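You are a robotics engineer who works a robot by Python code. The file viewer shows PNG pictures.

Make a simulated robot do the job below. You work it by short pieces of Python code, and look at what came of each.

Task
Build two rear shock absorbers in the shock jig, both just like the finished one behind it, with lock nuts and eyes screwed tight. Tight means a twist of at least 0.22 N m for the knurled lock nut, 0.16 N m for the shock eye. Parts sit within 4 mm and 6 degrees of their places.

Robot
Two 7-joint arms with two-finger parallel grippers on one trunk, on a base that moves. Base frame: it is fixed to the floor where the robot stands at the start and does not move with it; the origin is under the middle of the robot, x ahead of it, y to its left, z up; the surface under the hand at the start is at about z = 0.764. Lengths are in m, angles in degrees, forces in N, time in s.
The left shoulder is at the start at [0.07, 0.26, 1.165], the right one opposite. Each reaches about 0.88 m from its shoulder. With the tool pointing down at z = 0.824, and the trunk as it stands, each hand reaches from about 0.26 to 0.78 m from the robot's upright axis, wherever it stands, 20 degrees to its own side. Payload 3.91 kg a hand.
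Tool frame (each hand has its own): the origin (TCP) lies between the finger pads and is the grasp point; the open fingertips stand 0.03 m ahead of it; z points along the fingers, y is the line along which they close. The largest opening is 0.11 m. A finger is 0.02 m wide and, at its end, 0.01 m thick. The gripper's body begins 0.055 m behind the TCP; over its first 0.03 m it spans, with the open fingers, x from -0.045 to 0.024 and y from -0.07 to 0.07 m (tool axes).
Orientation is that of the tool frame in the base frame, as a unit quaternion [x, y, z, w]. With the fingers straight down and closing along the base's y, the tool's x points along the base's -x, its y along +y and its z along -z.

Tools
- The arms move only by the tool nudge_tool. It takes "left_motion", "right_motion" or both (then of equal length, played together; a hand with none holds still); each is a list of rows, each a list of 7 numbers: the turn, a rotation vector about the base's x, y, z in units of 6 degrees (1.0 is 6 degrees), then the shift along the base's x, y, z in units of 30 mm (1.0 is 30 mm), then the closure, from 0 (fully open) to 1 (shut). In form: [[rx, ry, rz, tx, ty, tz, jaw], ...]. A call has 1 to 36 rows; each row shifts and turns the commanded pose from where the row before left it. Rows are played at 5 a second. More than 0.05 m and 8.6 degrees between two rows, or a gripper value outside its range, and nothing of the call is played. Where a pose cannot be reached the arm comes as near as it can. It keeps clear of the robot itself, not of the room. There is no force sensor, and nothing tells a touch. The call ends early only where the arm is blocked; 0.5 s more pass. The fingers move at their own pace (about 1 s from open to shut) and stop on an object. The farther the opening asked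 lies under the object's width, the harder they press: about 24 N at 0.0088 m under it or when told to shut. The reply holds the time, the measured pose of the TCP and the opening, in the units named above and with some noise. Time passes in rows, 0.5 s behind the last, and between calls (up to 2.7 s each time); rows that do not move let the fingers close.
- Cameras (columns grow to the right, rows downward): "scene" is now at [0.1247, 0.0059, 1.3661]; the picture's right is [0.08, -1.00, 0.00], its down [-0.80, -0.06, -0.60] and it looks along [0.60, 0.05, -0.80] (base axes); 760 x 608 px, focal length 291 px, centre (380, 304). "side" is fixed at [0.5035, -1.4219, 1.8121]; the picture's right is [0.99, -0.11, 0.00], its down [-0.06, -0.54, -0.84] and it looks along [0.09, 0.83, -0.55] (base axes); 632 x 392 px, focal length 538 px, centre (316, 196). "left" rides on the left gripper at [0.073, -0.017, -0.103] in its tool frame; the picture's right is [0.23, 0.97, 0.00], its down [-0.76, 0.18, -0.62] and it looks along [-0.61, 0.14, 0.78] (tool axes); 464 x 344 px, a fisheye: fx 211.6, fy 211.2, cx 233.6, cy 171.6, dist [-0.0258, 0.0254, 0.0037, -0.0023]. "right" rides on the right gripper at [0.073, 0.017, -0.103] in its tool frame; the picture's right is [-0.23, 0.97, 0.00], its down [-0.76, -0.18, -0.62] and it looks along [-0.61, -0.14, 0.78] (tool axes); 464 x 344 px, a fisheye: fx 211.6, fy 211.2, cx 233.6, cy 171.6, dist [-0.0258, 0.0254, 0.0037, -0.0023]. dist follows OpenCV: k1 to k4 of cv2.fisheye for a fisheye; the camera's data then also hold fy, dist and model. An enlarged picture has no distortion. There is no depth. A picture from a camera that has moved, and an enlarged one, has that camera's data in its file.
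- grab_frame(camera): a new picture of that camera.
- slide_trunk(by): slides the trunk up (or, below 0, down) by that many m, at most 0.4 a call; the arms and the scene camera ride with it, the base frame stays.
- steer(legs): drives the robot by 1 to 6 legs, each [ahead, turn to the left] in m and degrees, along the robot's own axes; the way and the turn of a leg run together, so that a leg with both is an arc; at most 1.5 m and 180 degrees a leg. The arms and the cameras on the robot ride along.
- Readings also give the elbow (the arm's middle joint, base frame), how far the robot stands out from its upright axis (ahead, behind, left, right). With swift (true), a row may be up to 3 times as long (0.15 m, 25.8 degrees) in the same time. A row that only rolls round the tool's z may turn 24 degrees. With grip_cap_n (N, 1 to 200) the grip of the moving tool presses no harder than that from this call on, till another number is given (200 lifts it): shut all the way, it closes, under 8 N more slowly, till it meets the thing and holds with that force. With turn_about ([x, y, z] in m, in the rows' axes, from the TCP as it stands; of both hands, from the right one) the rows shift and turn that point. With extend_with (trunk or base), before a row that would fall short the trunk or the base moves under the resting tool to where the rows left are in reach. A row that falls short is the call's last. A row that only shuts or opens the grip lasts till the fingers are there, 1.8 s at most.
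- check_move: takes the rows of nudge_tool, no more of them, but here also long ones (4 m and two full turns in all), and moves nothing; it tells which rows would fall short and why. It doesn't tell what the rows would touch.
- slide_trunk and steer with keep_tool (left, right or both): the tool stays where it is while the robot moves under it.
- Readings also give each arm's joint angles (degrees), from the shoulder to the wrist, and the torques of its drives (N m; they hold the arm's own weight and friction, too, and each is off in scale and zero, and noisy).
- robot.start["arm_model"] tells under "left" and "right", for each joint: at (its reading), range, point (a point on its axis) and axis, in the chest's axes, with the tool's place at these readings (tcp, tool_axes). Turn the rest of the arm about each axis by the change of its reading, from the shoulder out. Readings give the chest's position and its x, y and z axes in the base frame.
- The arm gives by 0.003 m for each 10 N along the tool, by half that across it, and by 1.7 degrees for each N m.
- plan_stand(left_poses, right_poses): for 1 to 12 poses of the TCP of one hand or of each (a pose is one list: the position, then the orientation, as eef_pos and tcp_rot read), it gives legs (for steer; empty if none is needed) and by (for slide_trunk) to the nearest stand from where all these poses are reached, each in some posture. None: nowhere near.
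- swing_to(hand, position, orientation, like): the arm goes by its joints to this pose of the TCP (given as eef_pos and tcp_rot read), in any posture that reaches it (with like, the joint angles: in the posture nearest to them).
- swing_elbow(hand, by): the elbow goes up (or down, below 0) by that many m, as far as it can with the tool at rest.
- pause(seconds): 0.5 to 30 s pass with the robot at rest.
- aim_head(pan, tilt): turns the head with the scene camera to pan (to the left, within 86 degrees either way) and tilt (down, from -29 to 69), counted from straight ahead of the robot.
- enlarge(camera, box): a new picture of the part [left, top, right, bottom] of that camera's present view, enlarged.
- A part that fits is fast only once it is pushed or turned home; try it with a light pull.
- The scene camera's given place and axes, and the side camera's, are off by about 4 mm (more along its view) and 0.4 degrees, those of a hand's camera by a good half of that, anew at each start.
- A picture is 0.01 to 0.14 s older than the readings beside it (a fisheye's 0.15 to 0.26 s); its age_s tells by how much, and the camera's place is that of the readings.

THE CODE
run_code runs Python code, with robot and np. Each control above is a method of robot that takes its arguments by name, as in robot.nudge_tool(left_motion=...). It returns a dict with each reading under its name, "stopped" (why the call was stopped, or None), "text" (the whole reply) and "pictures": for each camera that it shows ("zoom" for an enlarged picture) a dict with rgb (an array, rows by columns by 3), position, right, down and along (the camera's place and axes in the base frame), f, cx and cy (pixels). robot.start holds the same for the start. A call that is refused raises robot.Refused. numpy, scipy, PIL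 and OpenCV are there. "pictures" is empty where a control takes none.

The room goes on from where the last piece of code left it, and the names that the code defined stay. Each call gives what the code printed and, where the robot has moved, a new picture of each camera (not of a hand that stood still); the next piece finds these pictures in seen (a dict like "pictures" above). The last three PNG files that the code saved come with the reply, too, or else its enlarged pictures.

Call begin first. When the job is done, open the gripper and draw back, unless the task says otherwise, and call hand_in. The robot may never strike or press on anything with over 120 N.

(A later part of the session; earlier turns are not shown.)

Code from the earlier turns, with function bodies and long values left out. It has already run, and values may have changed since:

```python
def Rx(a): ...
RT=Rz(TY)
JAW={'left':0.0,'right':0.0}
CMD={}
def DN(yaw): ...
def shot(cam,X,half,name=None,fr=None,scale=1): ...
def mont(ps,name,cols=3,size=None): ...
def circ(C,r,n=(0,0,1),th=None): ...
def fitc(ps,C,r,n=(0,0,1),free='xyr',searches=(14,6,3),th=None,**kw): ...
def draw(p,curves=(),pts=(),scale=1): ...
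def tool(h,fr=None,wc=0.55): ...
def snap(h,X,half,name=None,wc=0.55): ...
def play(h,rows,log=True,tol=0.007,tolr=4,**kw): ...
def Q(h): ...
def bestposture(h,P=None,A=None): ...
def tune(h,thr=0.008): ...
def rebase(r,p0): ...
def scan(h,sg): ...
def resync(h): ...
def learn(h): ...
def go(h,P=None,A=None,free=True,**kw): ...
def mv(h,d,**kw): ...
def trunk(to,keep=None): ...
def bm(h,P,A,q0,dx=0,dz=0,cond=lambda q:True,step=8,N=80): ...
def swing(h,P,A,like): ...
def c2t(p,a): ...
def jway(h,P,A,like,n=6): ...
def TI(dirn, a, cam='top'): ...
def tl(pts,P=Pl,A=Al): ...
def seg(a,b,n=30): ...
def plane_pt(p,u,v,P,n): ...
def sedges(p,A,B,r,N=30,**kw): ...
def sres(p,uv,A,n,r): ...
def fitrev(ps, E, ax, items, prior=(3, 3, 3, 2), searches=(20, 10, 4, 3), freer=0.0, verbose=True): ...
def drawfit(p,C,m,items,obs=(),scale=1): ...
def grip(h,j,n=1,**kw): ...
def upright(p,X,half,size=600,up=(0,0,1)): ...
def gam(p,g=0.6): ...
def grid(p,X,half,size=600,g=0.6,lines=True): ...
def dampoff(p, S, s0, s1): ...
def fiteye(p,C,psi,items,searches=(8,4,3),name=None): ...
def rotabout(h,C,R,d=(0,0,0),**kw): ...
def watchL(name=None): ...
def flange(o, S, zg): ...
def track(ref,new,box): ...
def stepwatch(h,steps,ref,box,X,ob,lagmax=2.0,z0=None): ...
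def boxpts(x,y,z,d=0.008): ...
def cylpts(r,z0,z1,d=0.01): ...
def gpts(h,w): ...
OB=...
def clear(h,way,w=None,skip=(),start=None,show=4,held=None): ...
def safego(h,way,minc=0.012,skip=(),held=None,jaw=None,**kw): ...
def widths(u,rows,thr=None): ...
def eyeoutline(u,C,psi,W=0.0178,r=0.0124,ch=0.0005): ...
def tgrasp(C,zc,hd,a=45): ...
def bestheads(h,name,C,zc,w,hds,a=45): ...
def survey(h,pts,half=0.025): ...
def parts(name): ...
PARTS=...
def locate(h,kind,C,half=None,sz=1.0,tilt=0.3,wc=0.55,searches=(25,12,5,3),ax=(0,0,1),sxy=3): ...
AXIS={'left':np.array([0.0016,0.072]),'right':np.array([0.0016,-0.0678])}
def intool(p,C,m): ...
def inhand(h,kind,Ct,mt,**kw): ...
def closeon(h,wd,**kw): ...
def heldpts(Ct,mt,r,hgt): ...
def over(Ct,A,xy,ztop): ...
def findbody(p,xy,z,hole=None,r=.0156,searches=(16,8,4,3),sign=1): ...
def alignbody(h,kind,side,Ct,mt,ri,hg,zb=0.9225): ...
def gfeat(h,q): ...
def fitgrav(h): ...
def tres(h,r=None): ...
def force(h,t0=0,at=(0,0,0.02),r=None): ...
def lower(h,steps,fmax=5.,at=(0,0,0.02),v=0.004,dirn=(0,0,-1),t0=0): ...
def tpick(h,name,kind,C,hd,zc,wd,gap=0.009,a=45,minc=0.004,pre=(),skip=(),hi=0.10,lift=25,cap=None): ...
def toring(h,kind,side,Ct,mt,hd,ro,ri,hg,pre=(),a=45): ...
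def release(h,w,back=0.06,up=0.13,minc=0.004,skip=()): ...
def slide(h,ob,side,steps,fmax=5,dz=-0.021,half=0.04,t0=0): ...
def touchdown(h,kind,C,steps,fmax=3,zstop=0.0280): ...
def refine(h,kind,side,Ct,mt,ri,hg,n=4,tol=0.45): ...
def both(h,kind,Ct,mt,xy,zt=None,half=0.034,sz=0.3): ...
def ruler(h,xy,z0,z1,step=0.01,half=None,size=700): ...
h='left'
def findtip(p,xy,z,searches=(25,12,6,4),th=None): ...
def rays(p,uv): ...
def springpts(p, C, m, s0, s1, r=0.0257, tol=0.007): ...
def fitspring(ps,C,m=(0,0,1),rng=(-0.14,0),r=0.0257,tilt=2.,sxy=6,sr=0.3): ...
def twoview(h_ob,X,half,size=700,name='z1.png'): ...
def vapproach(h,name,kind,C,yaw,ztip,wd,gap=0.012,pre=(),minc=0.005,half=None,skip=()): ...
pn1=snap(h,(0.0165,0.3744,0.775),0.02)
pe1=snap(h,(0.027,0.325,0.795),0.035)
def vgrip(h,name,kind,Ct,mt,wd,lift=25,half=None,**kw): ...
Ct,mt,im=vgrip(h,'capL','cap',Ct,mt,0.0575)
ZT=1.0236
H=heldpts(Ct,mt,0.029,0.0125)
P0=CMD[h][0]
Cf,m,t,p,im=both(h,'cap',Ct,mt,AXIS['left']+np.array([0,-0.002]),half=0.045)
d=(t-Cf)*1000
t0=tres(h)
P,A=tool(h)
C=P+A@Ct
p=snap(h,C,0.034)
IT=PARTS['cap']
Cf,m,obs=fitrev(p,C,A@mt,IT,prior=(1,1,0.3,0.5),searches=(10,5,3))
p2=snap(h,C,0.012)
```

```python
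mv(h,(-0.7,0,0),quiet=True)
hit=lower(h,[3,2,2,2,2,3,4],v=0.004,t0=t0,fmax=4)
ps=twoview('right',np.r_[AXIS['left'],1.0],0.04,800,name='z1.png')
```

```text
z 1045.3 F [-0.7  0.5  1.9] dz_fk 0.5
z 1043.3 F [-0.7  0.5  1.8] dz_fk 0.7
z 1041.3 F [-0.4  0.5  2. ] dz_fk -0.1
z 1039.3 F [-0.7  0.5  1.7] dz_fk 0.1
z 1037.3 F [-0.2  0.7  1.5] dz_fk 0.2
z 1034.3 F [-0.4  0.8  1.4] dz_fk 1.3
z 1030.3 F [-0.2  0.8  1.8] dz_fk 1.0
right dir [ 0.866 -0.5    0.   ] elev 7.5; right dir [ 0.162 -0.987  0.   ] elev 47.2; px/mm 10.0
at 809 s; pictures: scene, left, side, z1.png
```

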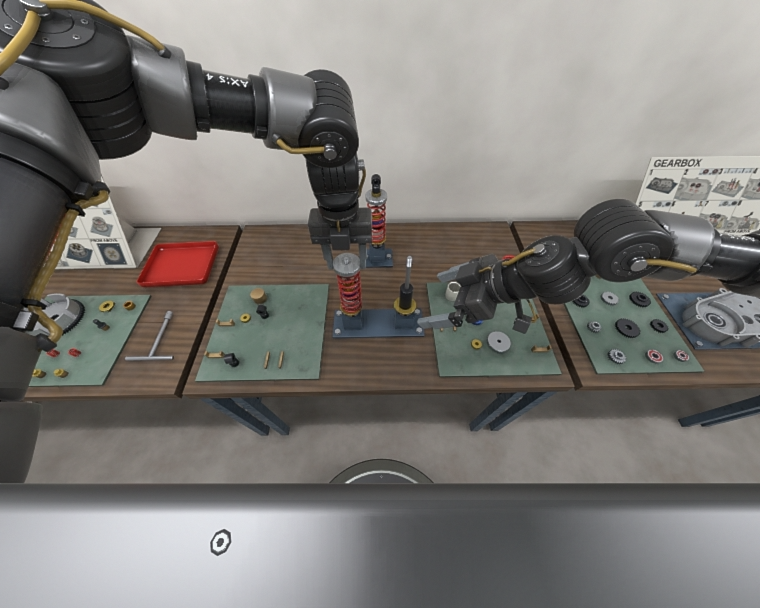

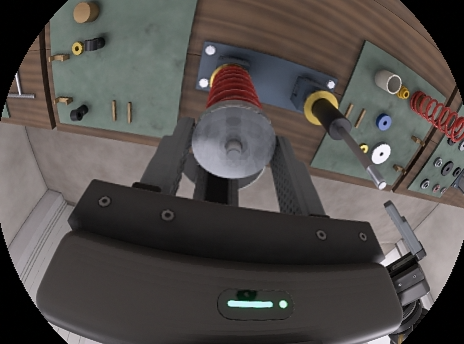

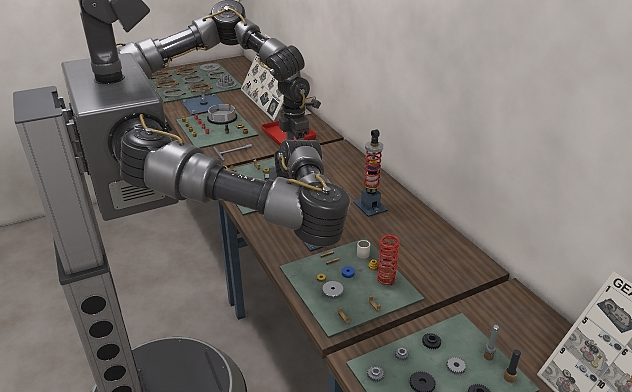

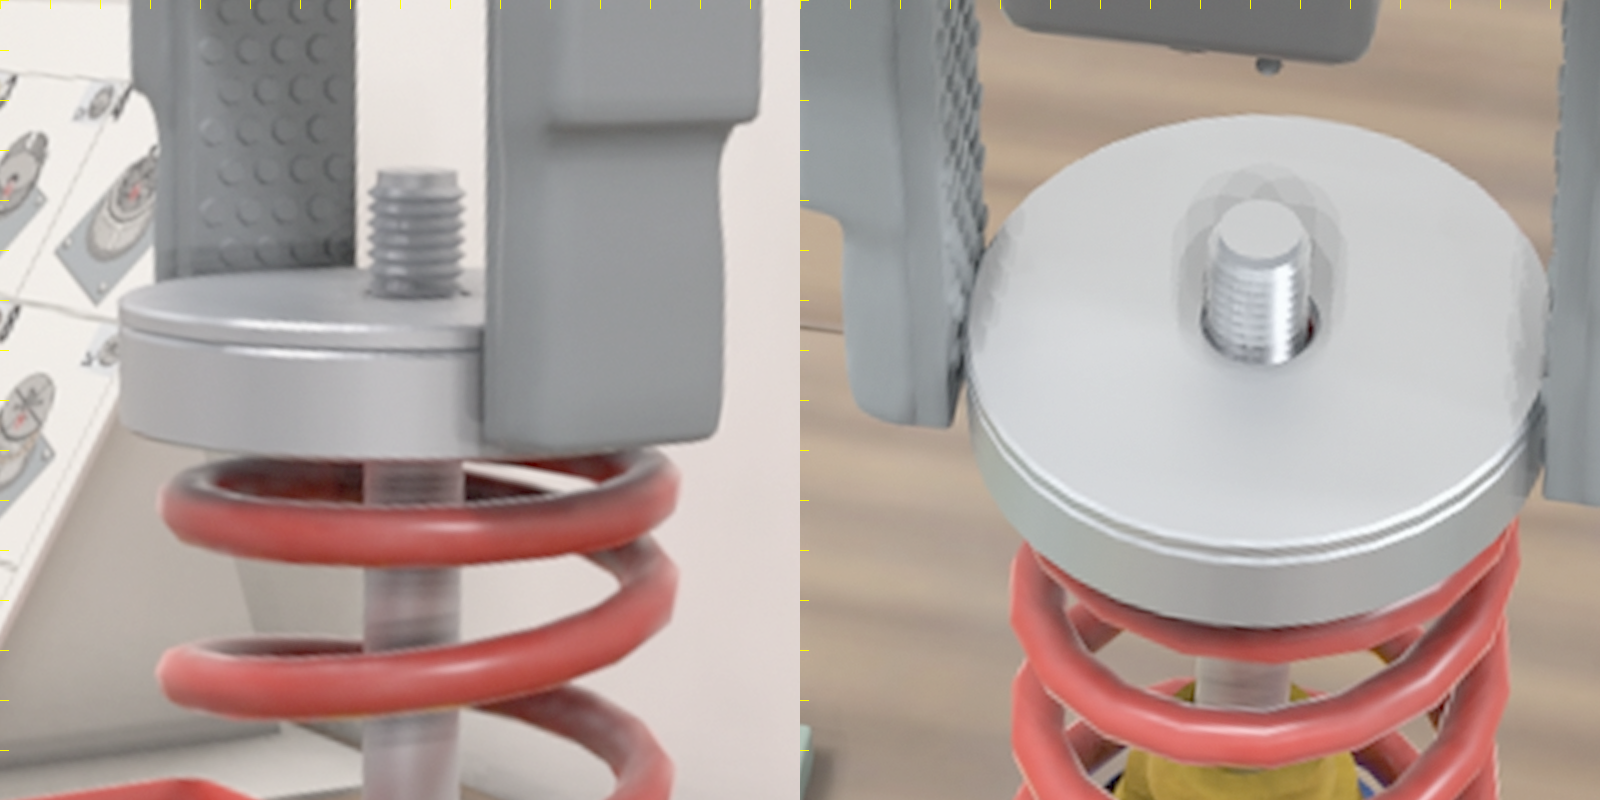

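```python
mv(h,(-0.2,-1.2,0),quiet=True); t0=tres(h)
hit=lower(h,[1,1,1,1.5,1.5,1.5,1.5,1,1,1,1,1,1],v=0.004,t0=t0,fmax=4.5)
ps=twoview('right',np.r_[AXIS['left'],1.0],0.04,800,name='z1.png')
```

```text
z 1029.3 F [0.2 0.3 0.1] dz_fk 0.5
z 1028.3 F [-0.6 -0.4  0.5] dz_fk 0.6
z 1027.3 F [-0.5 -0.3  0.2] dz_fk 0.9
z 1025.8 F [-0.3 -0.5  0.6] dz_fk 1.3
z 1024.3 F [-0.9 -0.2  0.2] dz_fk 1.0
z 1022.8 F [ 0.  -0.2  0.6] dz_fk 0.5
z 1021.3 F [-0.3 -0.4  0.5] dz_fk 1.1
z 1020.3 F [-1.  -0.2  1.8] dz_fk 1.4
z 1019.3 F [-0.3 -0.3  1. ] dz_fk 1.6
z 1018.3 F [-0.4 -0.2  3.1] dz_fk 2.9
z 1017.3 F [ 0.6 -0.1  4.7] dz_fk 3.6
right dir [ 0.866 -0.501  0.   ] elev 7.5; right dir [ 0.162 -0.987  0.   ] elev 47.2; px/mm 10.0
at 815 s; pictures: scene, left, side, z1.png
```

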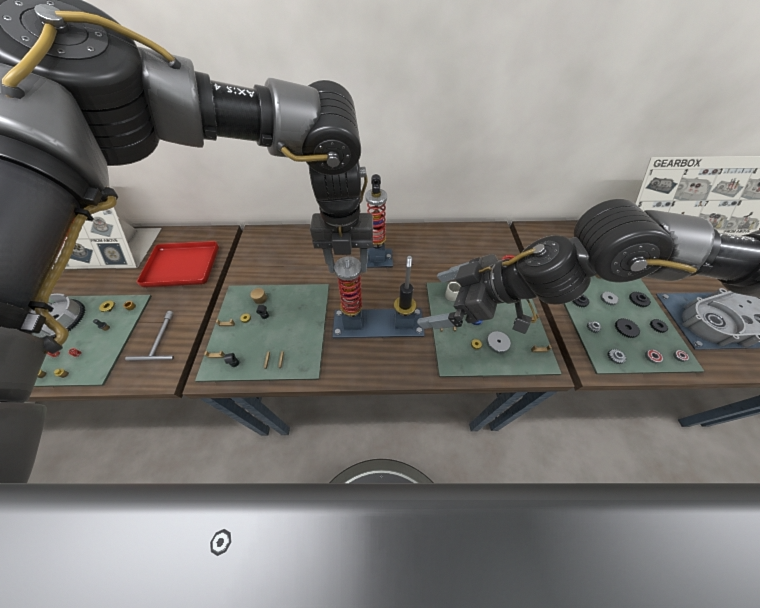

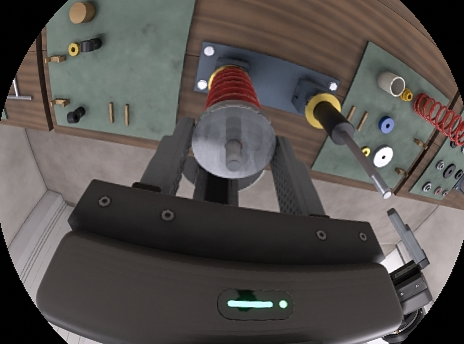

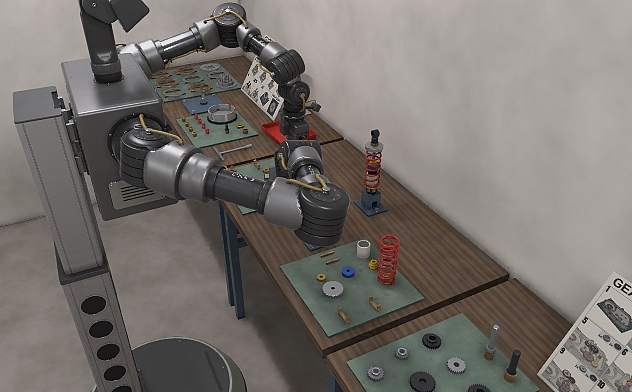

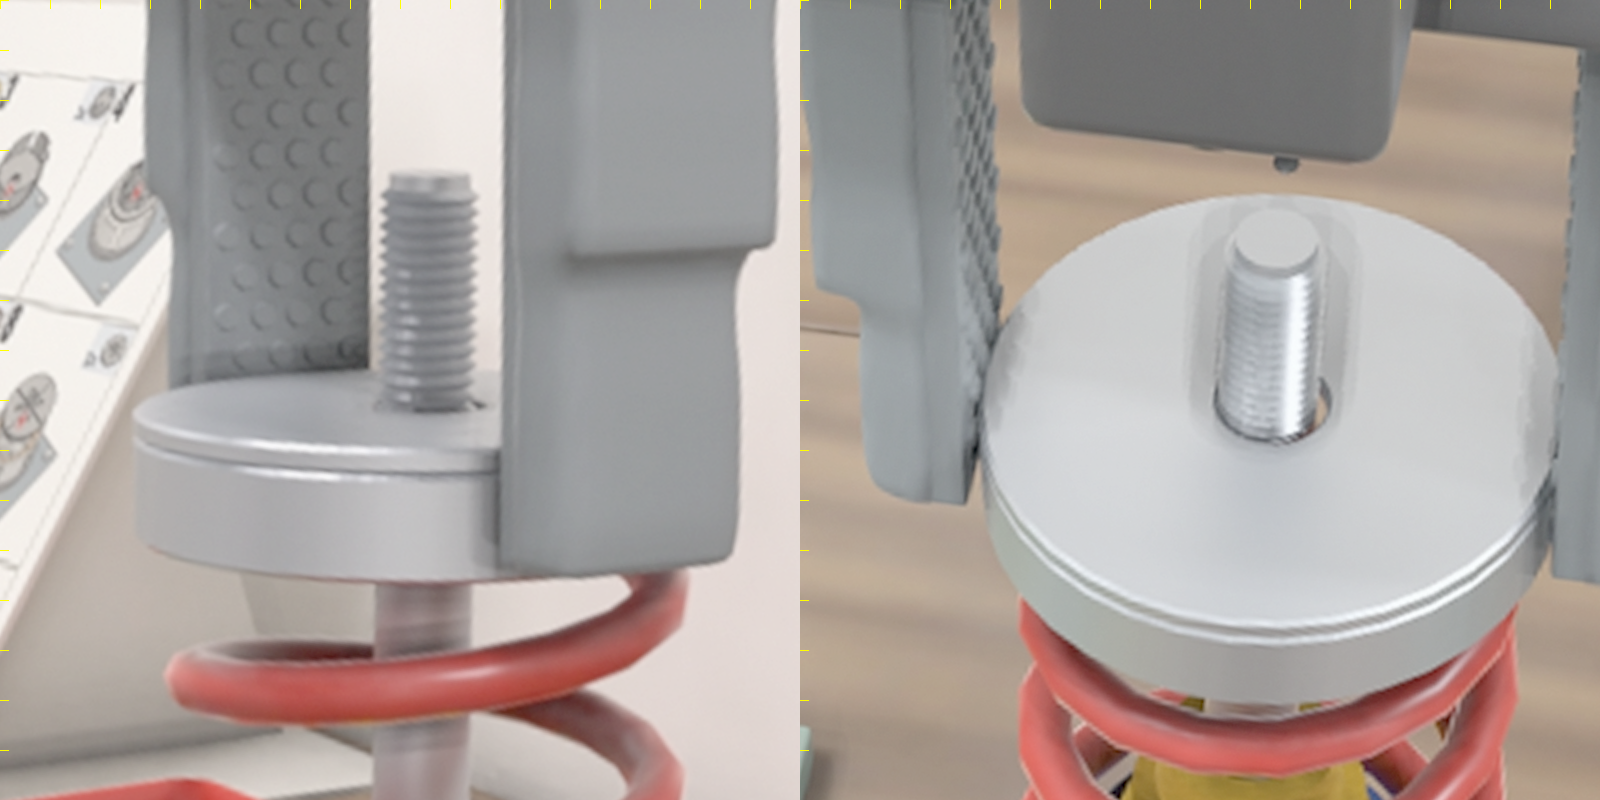

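```python
mv(h,(0,0.5,1.5),quiet=True)
grip(h,1-0.063/0.11); grip(h,1-0.075/0.11)
OB['capL']=(0.0016,0.070,0.029,1.001)
P0=CMD[h][0]; safego(h,[((P0[0],P0[1],1.08),None)],minc=0.005,v=0.02)
X=np.r_[AXIS['left'],0.99]; im0=grid(snap('right',X,0.06),X,0.05,600)
Cn=np.array([0.0165,0.3744,0.7775])
for yaw in (-90,-60,-30,0,30,60,90):
    print(yaw,end=' '); clear(h,[((Cn[0],Cn[1],0.7993),DN(yaw))],w=0.036,skip=('nutL','table'),start=(np.r_[Cn[:2],0.9],DN(yaw)),show=3)
x,e,E=fitc(pn1,Cn,0.0045,free='xyr',searches=(30,12,5,3),sign=1); print(x*1000,e)
mont([im0,draw(pn1,[circ(x[:3],x[3]),circ(x[:3],.0125),circ(x[:3]-[0,0,0.008],x[3])],E)],'z1.png',2,600)
```

```text
left width 0.0631
left width 0.0748
clear: finger-capL 6, finger-sprL 8, finger-rodL 28
left cmd [  -0.5   67.1 1080. ] read-cmd [ 0.9 -0.5 -1.2] fk-cmd [ 0.4 -0.  -0.1] deg [-0.01 -0.12 -0.03] w 0.0748 q [111.6, 6.7, -112.1, 87.8, -71.3, 22.2, -8.5]
-90 clear: finger-vL1 15, finger-pegL 19, finger-eye1 24
-60 clear: finger-vL1 17, finger-eye1 22, finger-pegL 29
-30 clear: finger-vL1 5, finger-eye1 8, body-eye1 38
0 clear: finger-vL1 -4, finger-eye1 0, body-eye1 38
30 clear: finger-vL1 -4, finger-eye1 0, finger-pegL 24
60 clear: finger-vL1 0, finger-eye1 12, finger-pegL 20
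90 clear: finger-vL1 15, finger-pegL 19, finger-eye1 24
[ 17.4766 373.5608 777.5      5.1979] 0.01276100597611583
at 819 s; pictures: scene, left, side, z1.png
```

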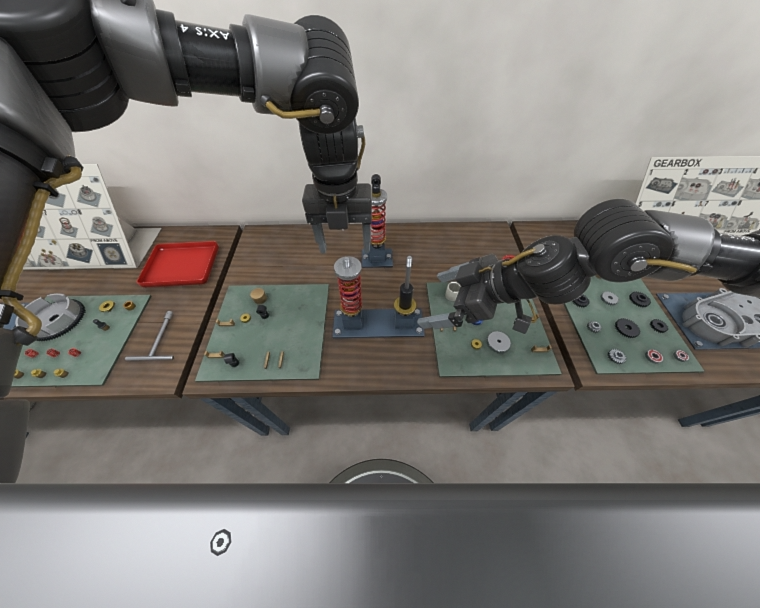

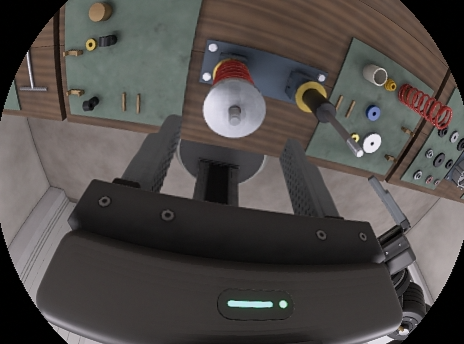

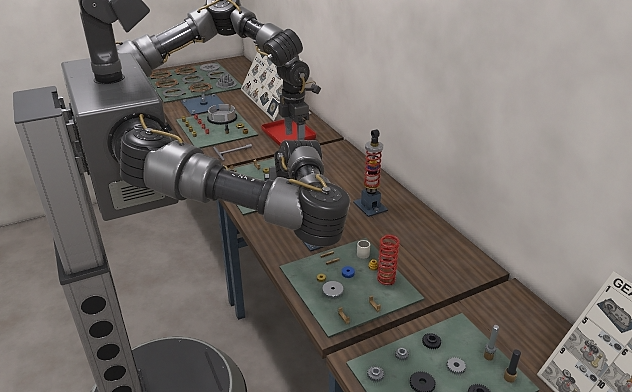

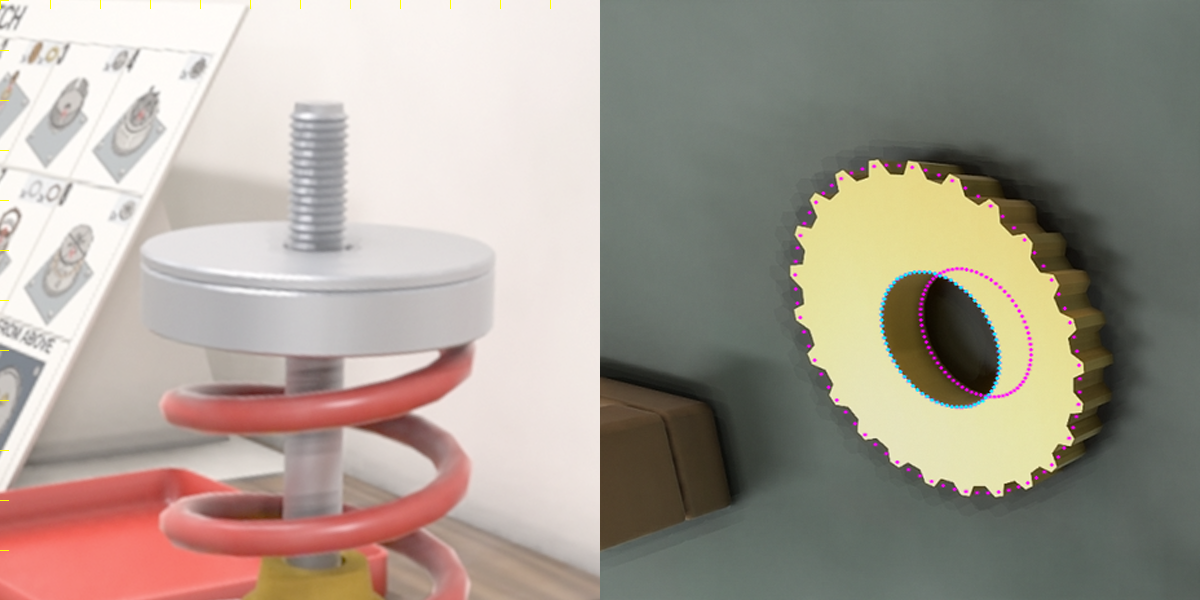

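```python
PARTS['nut']=[('circ',0,0.0052,'all',1),('circ',-0.009,0.0052,'far',0)]
Cn=np.array([0.0175,0.3742,0.7765])
Ct,mt,ims=vapproach(h,'nutL','nut',Cn,-75,0.7695,0.026,gap=0.011,pre=[((0.0,0.22,1.06),DN(-35))],half=0.022)
mont(ims,'z1.png',2,700)
```

```text
clear: finger-pegL 15, finger-rodL 16, finger-vL1 31
left cmd [ 17.5 374.2 834.5] read-cmd [ 0.6  1.3 -1.8] fk-cmd [ 0.9 -0.4 -0.2] deg [-0.23  0.26 -0.  ] w 0.0373 q [88.6, 36.6, -127.0, 76.8, -52.7, 7.2, -121.1]
fit [ 17.48 374.32 777.22] axis [ 0.0011 -0.0031  1.    ] dr [0. 0.] n 101 inl 0.98
clear: finger-vL1 20, finger-pegL 21, finger-eye1 27
left cmd [ 17.2 373.8 799.5] read-cmd [-0.6  0.4 -1.7] fk-cmd [-1.  -1.9 -0.1] deg [-0.23  0.26 -0.  ] w 0.0373 q [84.2, 34.9, -127.2, 72.8, -49.7, 6.8, -122.2]
fit [ 18.59 374.32 777.41] axis [ 0.0002 -0.0028  1.    ] dr [0. 0.] n 99 inl 0.99
in tool [ 0.05 -1.79 21.25] F [-0.1  0.1  1.8]
at 825 s; pictures: scene, left, side, z1.png
```

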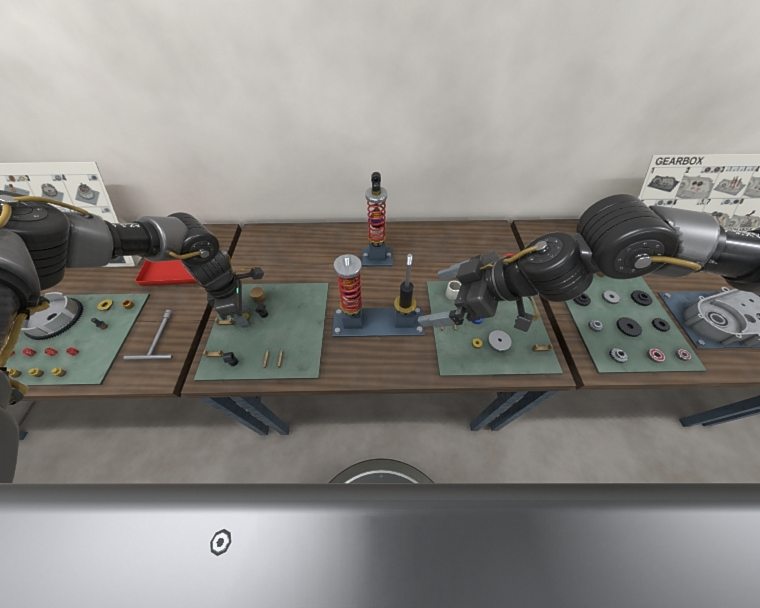

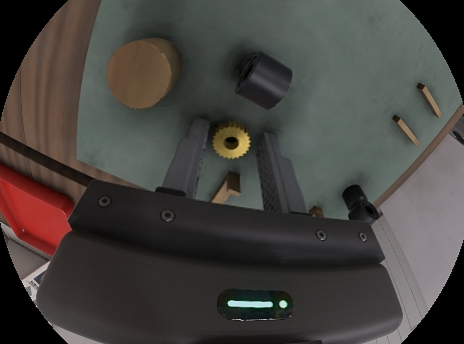

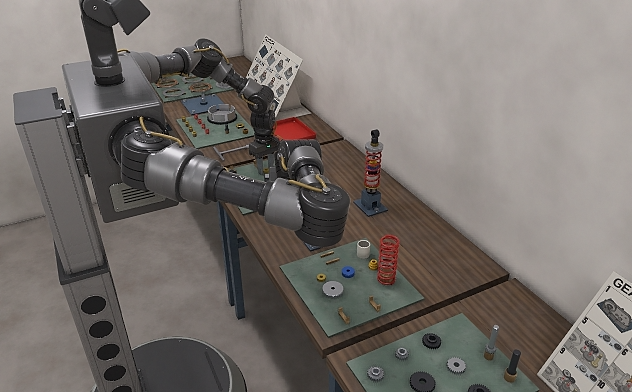

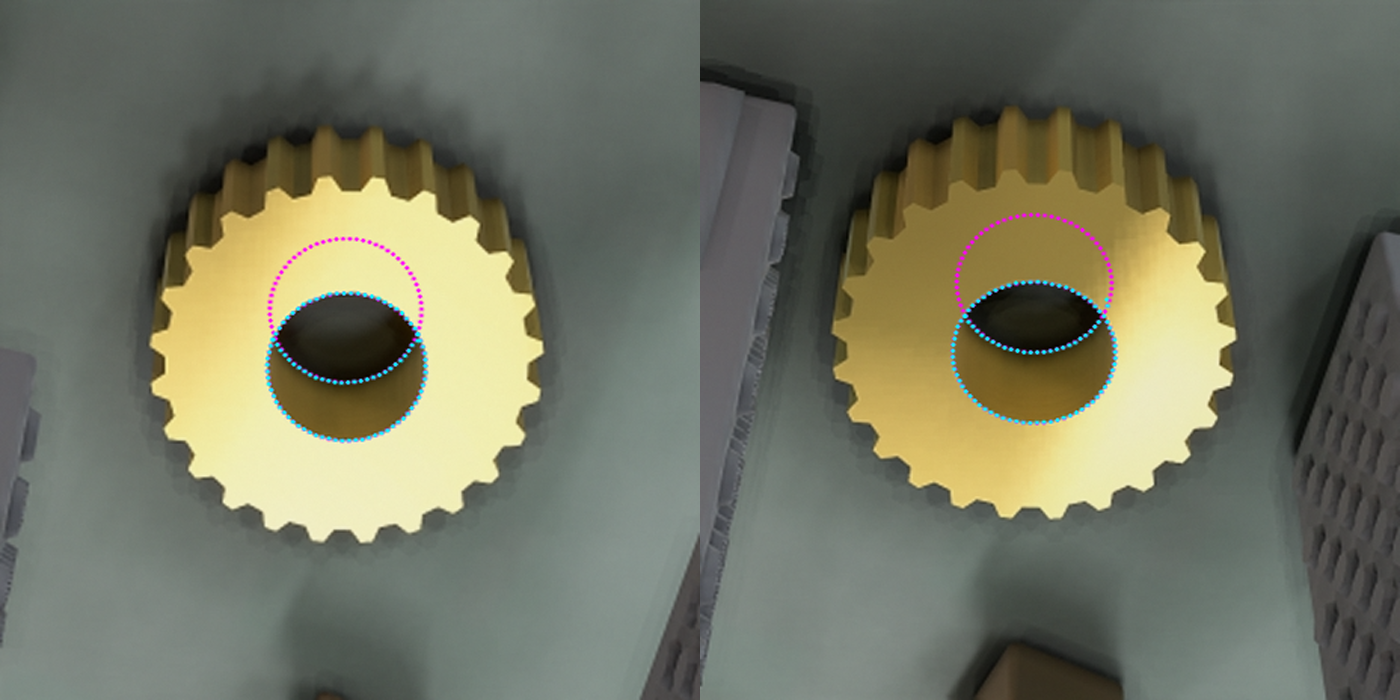

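```python
A=CMD[h][1]; mv(h,A@np.r_[Ct[:2],0]*1000+[0,0,1.0],quiet=True)
P,A=tool(h); Cf,m,im1,p=locate(h,'nut',P+A@np.array([0,0,0.022]),searches=(16,8,4,3),half=0.022); Ct,mt=intool(p,Cf,m); print(Ct*1000)
pe2=snap(h,(0.027,0.325,0.795),0.035)
Ct,mt,im=vgrip(h,'nutL','nut',Ct,mt,0.026,half=0.022)
mont([im1,im,pe2],'z1.png',3,600)
```

```text
fit [ 18.49 374.51 777.98] axis [ 0.0012 -0.0032  1.    ] dr [0. 0.] n 101 inl 0.98
[-0.5858  0.3725 21.7821]
left width 0.0312
left width 0.0246
left cmd [ 18.4 374.7 825.4] read-cmd [ 1.  -0.3  0.2] fk-cmd [ 0.  -2.2  1.3] deg [-0.3   0.16 -0.  ] w 0.0246 q [87.5, 36.2, -126.7, 75.8, -52.3, 7.1, -121.5]
fit [ 19.03 374.1  803.43] axis [-0.0039 -0.0059  1.    ] dr [-0.  0.] n 88 inl 0.99
in hand [ 0.41 -0.12 22.05] tilt from vertical [-0.22 -0.34]
at 829 s; pictures: scene, left, side, z1.png
```

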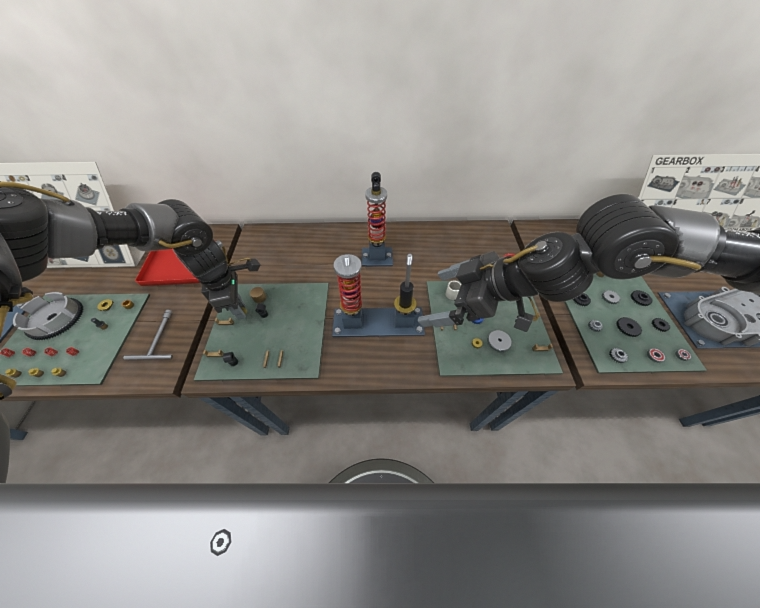

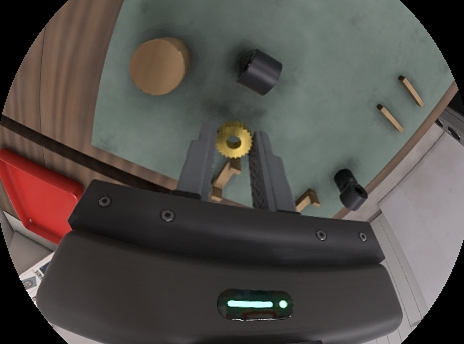

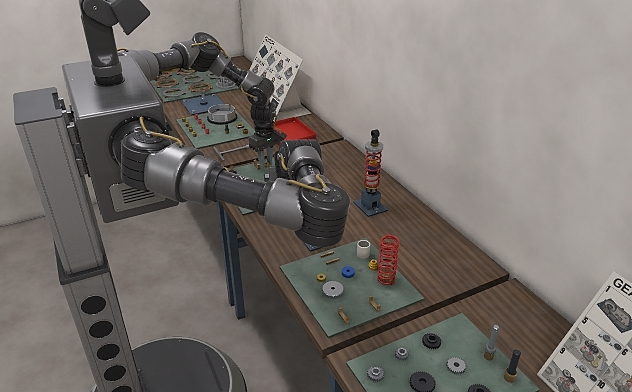

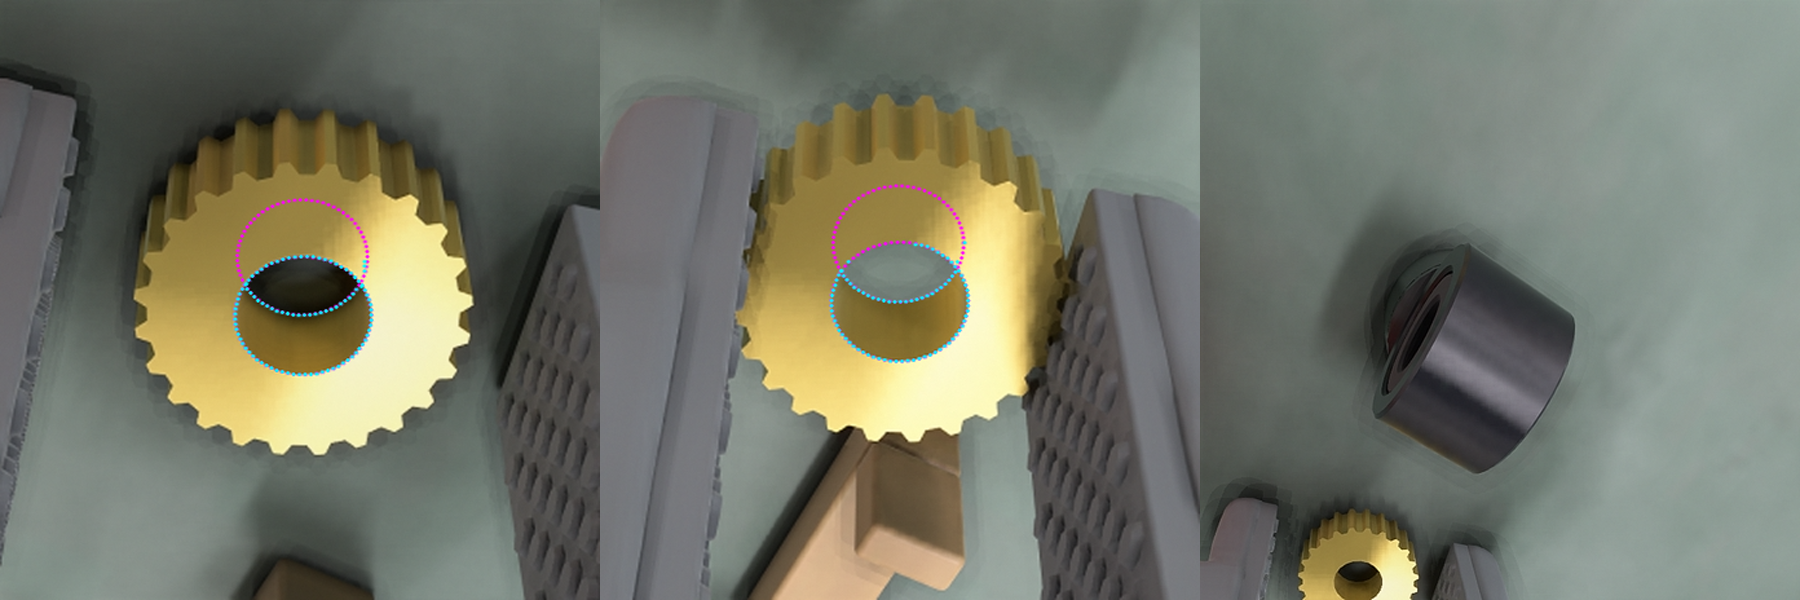

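```python
def findtip(p,xy,z,searches=(25,12,6,4),th=None,sign=0):
    x,e,E=fitc(p,np.r_[xy,z],.00392,free='xy',searches=searches,sign=sign,th=th); print('tip',(x[:3]*1000).round(2),'res',round(e,3),'n',len(E[0])); return x[:3],E
ZT=1.0215
H=heldpts(Ct,mt,0.013,0.009); A=DN(0); P0=CMD[h][0]
safego(h,[(P0+[0,0,0.06],None),(P0+[0,-0.04,0.2],DN(-50)),((-0.02,0.18,1.075),DN(-15)),(over(Ct,A,(-0.018,0.068),ZT+0.022),A)],held=H,minc=0.008)
go(h,*CMD[h],quiet=True)
Cf,m,t,p,im=both(h,'nut',Ct,mt,(0.0,0.068),half=0.024)
mont([im],'z1.png',2,800); print((t-Cf)*1000)
```

```text
clear: held-rodL 9, finger-rodL 12, held-vL1 15
left cmd [ -18.4   67.9 1065.5] read-cmd [ 1.7  0.7 -0.6] fk-cmd [ 1.2  1.4 -1.1] deg [-0.23  0.04 -0.02] w 0.0246 q [111.0, 8.1, -111.3, 92.9, -70.5, 19.9, -4.7]
fit [ -16.96   67.95 1043.17] axis [ 0.008  -0.0046  1.    ] dr [0. 0.] n 85 inl 0.98
tip [  -0.5    65.88 1021.5 ] res 0.093 n 71
[ 16.4565  -2.0763 -21.67  ]
at 834 s; pictures: scene, left, side, z1.png
```

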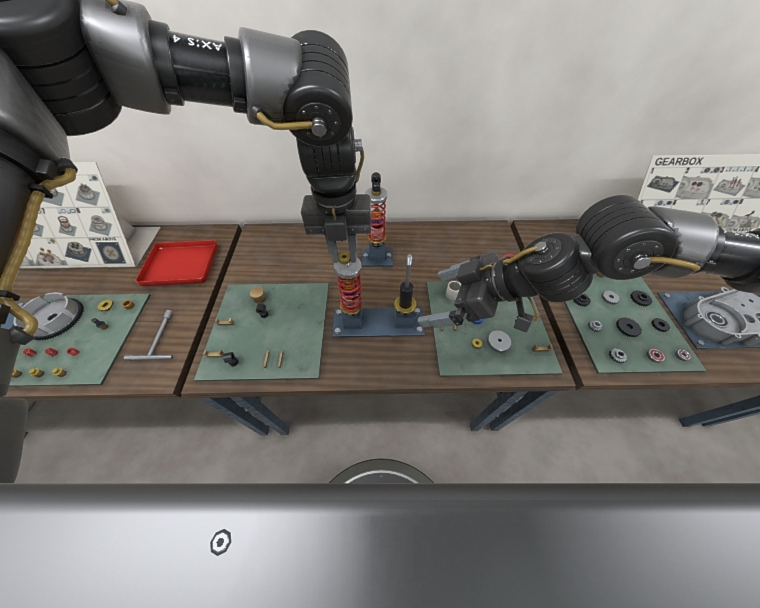

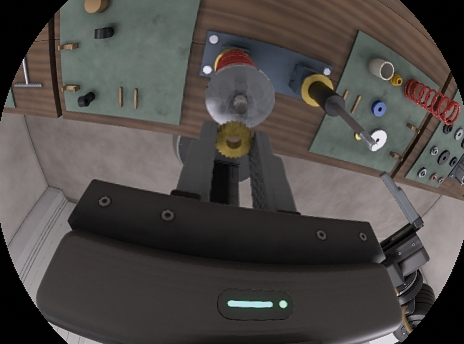

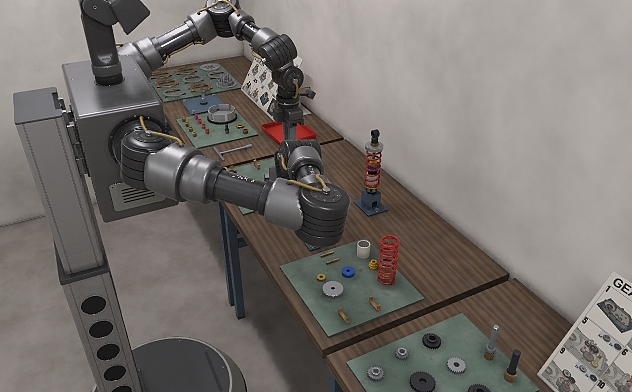

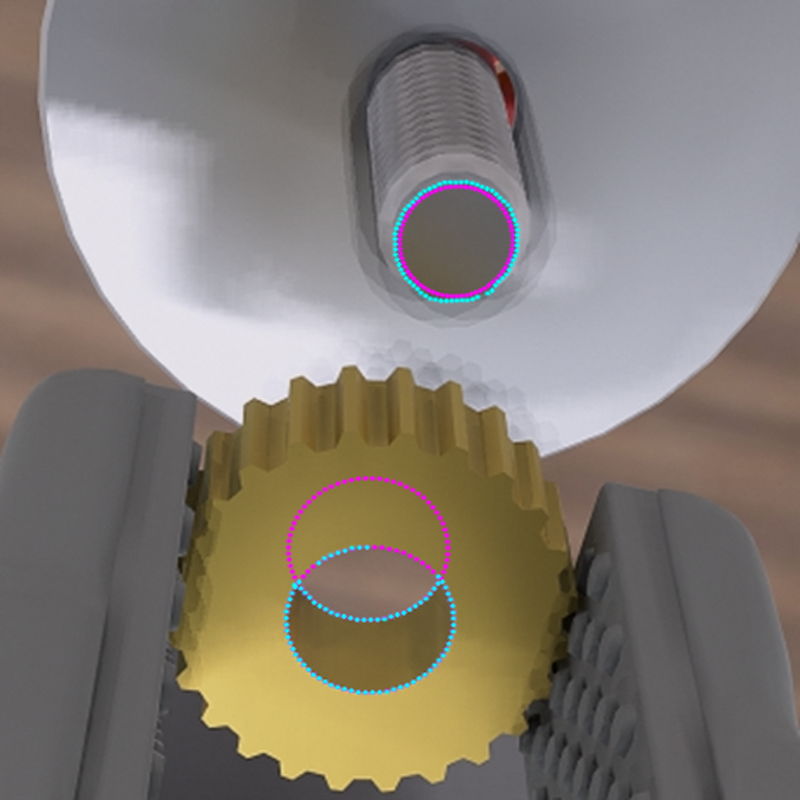

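```python
def roll(h,deg,dz=0.,step=22.,jaw=None,dxy=(0,0),**kw):
    # pure roll about the vertical (deg>0: counter-clockwise from above); dz in mm spread over it
    n=max(1,int(np.ceil(abs(deg)/step))); j=JAW[h] if jaw is None else jaw; d=RT@np.array([dxy[0],dxy[1],dz])/30/n
    return play(h,[[0,0,deg/n/6,d[0],d[1],d[2],j]]*n,**kw)
d=(t-Cf)*1000
mv(h,(d[0],d[1],0),v=0.012,quiet=True); mv(h,(0,0,-8),v=0.006,quiet=True)
X=np.r_[0.0,0.068,1.022]; ims=[]
ims+=[grid(snap('right',X,0.03),X,0.025,450),grid(shot('scene',X,0.03),X,0.025,450)]
print(Q(h))
roll(h,60); ims+=[grid(snap('right',X,0.03),X,0.025,450)]; print(Q(h))
roll(h,-180); ims+=[grid(snap('right',X,0.03),X,0.025,450)]; print(Q(h))
mont(ims,'z1.png',4)
```

```text
[ 109.9    6.7 -112.6   88.1  -70.2   20.5   -8.1]
[ 109.7    6.6 -111.8   87.8  -71.3   20.2   51.6]
[ 118.7    2.4 -128.4   91.4  -52.4   27.8 -120.4]
at 839 s; pictures: scene, left, side, z1.png
```

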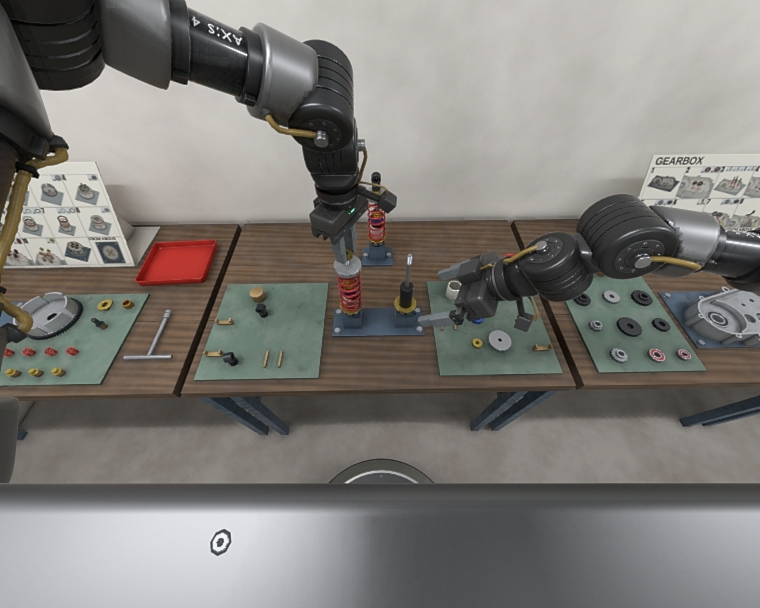

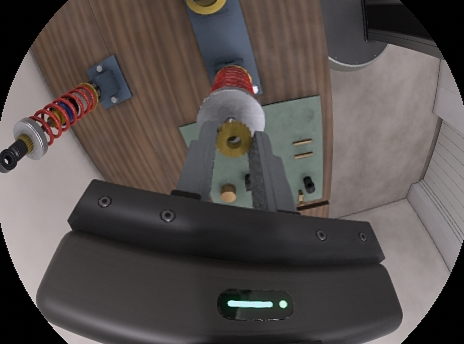

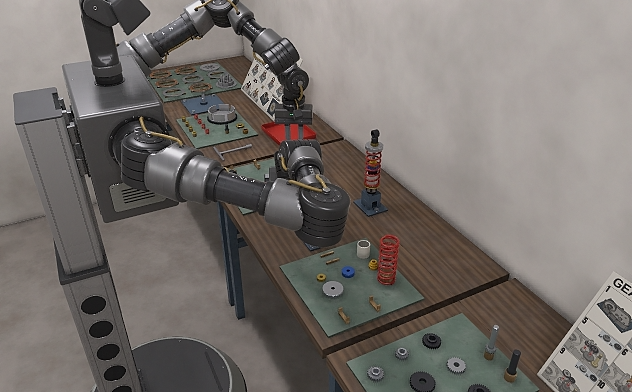

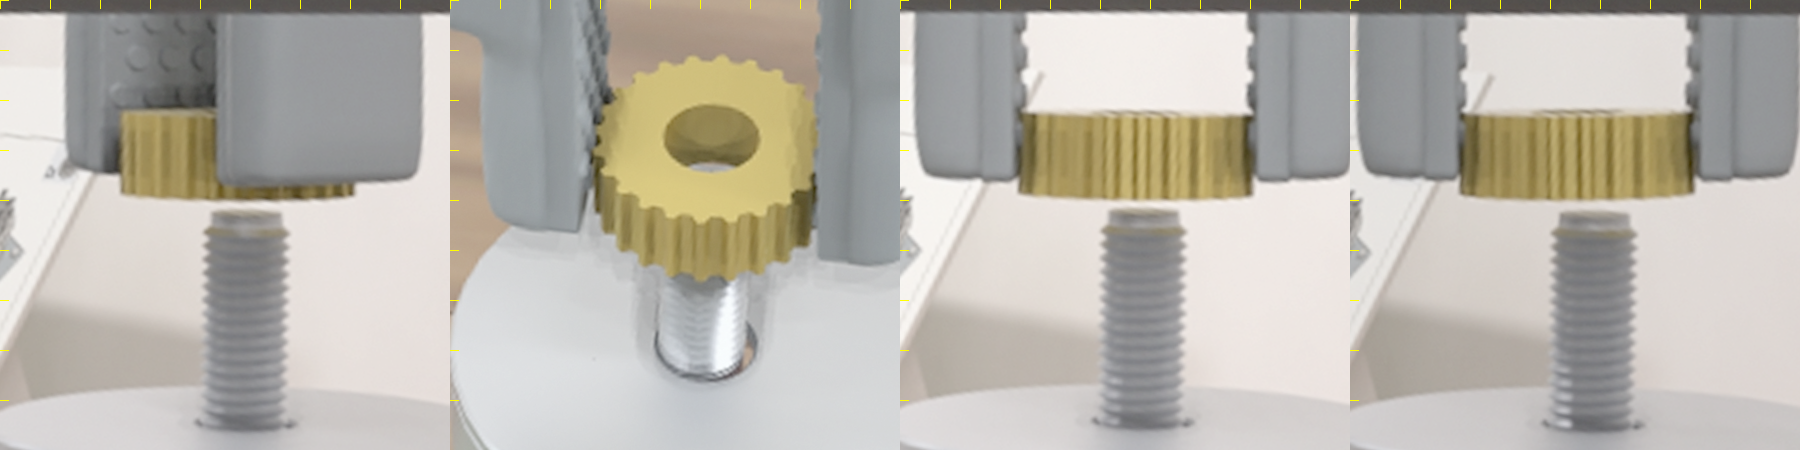

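```python
mv(h,(0,0,2),quiet=True); roll(h,150); mv(h,(1.3,0.2,-2),quiet=True); print(Q(h))
def look3(h,ob,X,half=0.022,size=600,name='z1.png',own=True):
    ps=[snap(ob,X,half*1.2),shot('scene',X,half*1.2)]; G=[grid(p,X,half,size) for p in ps]
    if own: G.append(snap(h,X,half))
    mont(G,name,3,size); print('px/mm',size/2/half/1000)
look3(h,'right',X)
```

```text
[ 110.4    6.3 -113.    87.6  -70.2   21.2   21.8]
px/mm 13.636363636363638
at 843 s; pictures: scene, left, side, z1.png
```

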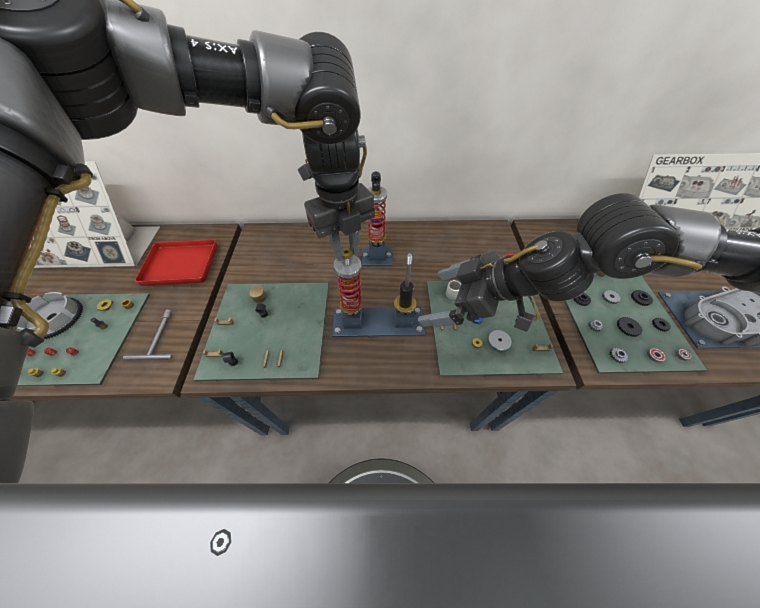

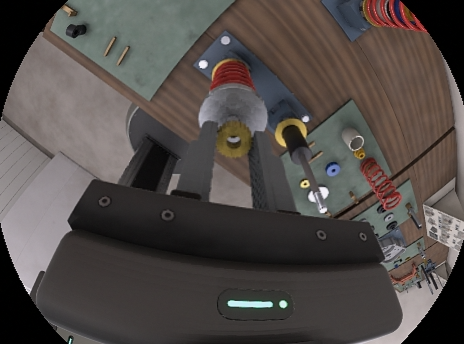

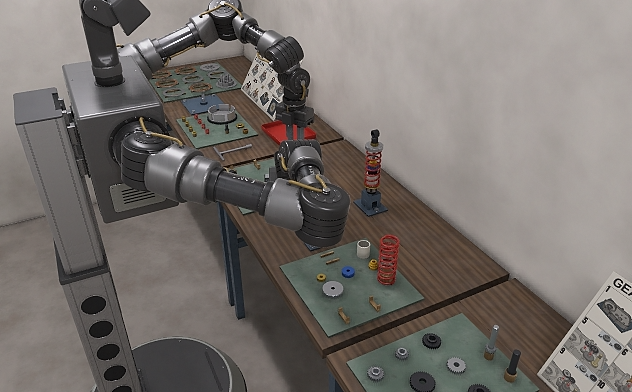

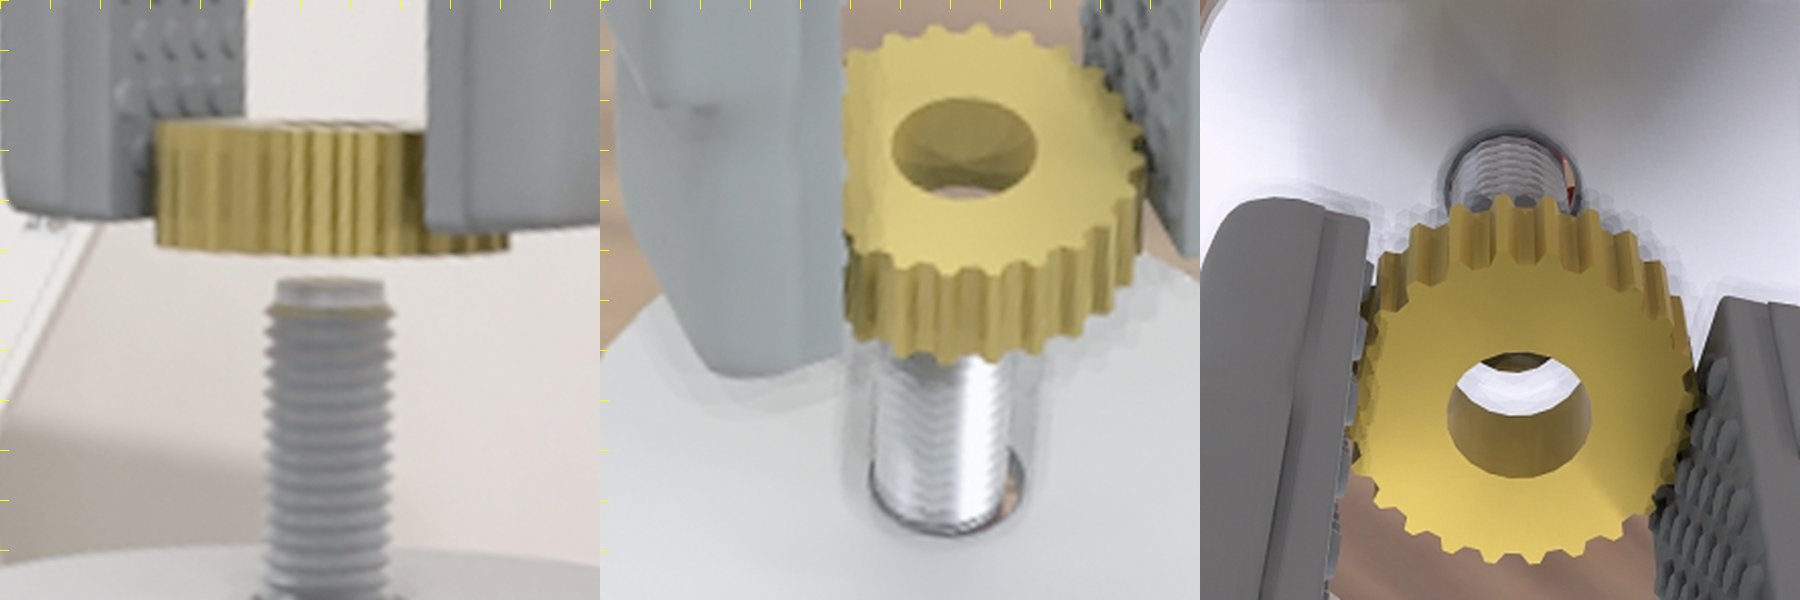

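```python
mv(h,(0.3,0.7,0),quiet=True); t0=np.mean([tres(h,go(h,*CMD[h],quiet=True)) for _ in range(2)],0)
hit=lower(h,[1.5,1,1,1,1,1,1,1],fmax=3.5,t0=t0)
look3(h,'right',X)
```

```text
z 1055.9 F [-0.3  0.2  1. ] dz_fk 0.7
z 1054.9 F [-0.4  0.4  0.5] dz_fk -0.3
z 1053.9 F [-0.4  0.2  0.9] dz_fk 0.9
z 1052.9 F [ 0.3 -0.1  0.7] dz_fk 0.6
z 1051.9 F [-0.3  0.2  1.4] dz_fk 1.1
z 1050.9 F [-0.3  0.4  0.4] dz_fk 0.2
z 1049.9 F [0.  0.3 0.8] dz_fk 1.3
z 1048.9 F [ 0.2 -0.  -0.4] dz_fk 0.2
px/mm 13.636363636363638
at 849 s; pictures: scene, left, side, z1.png
```

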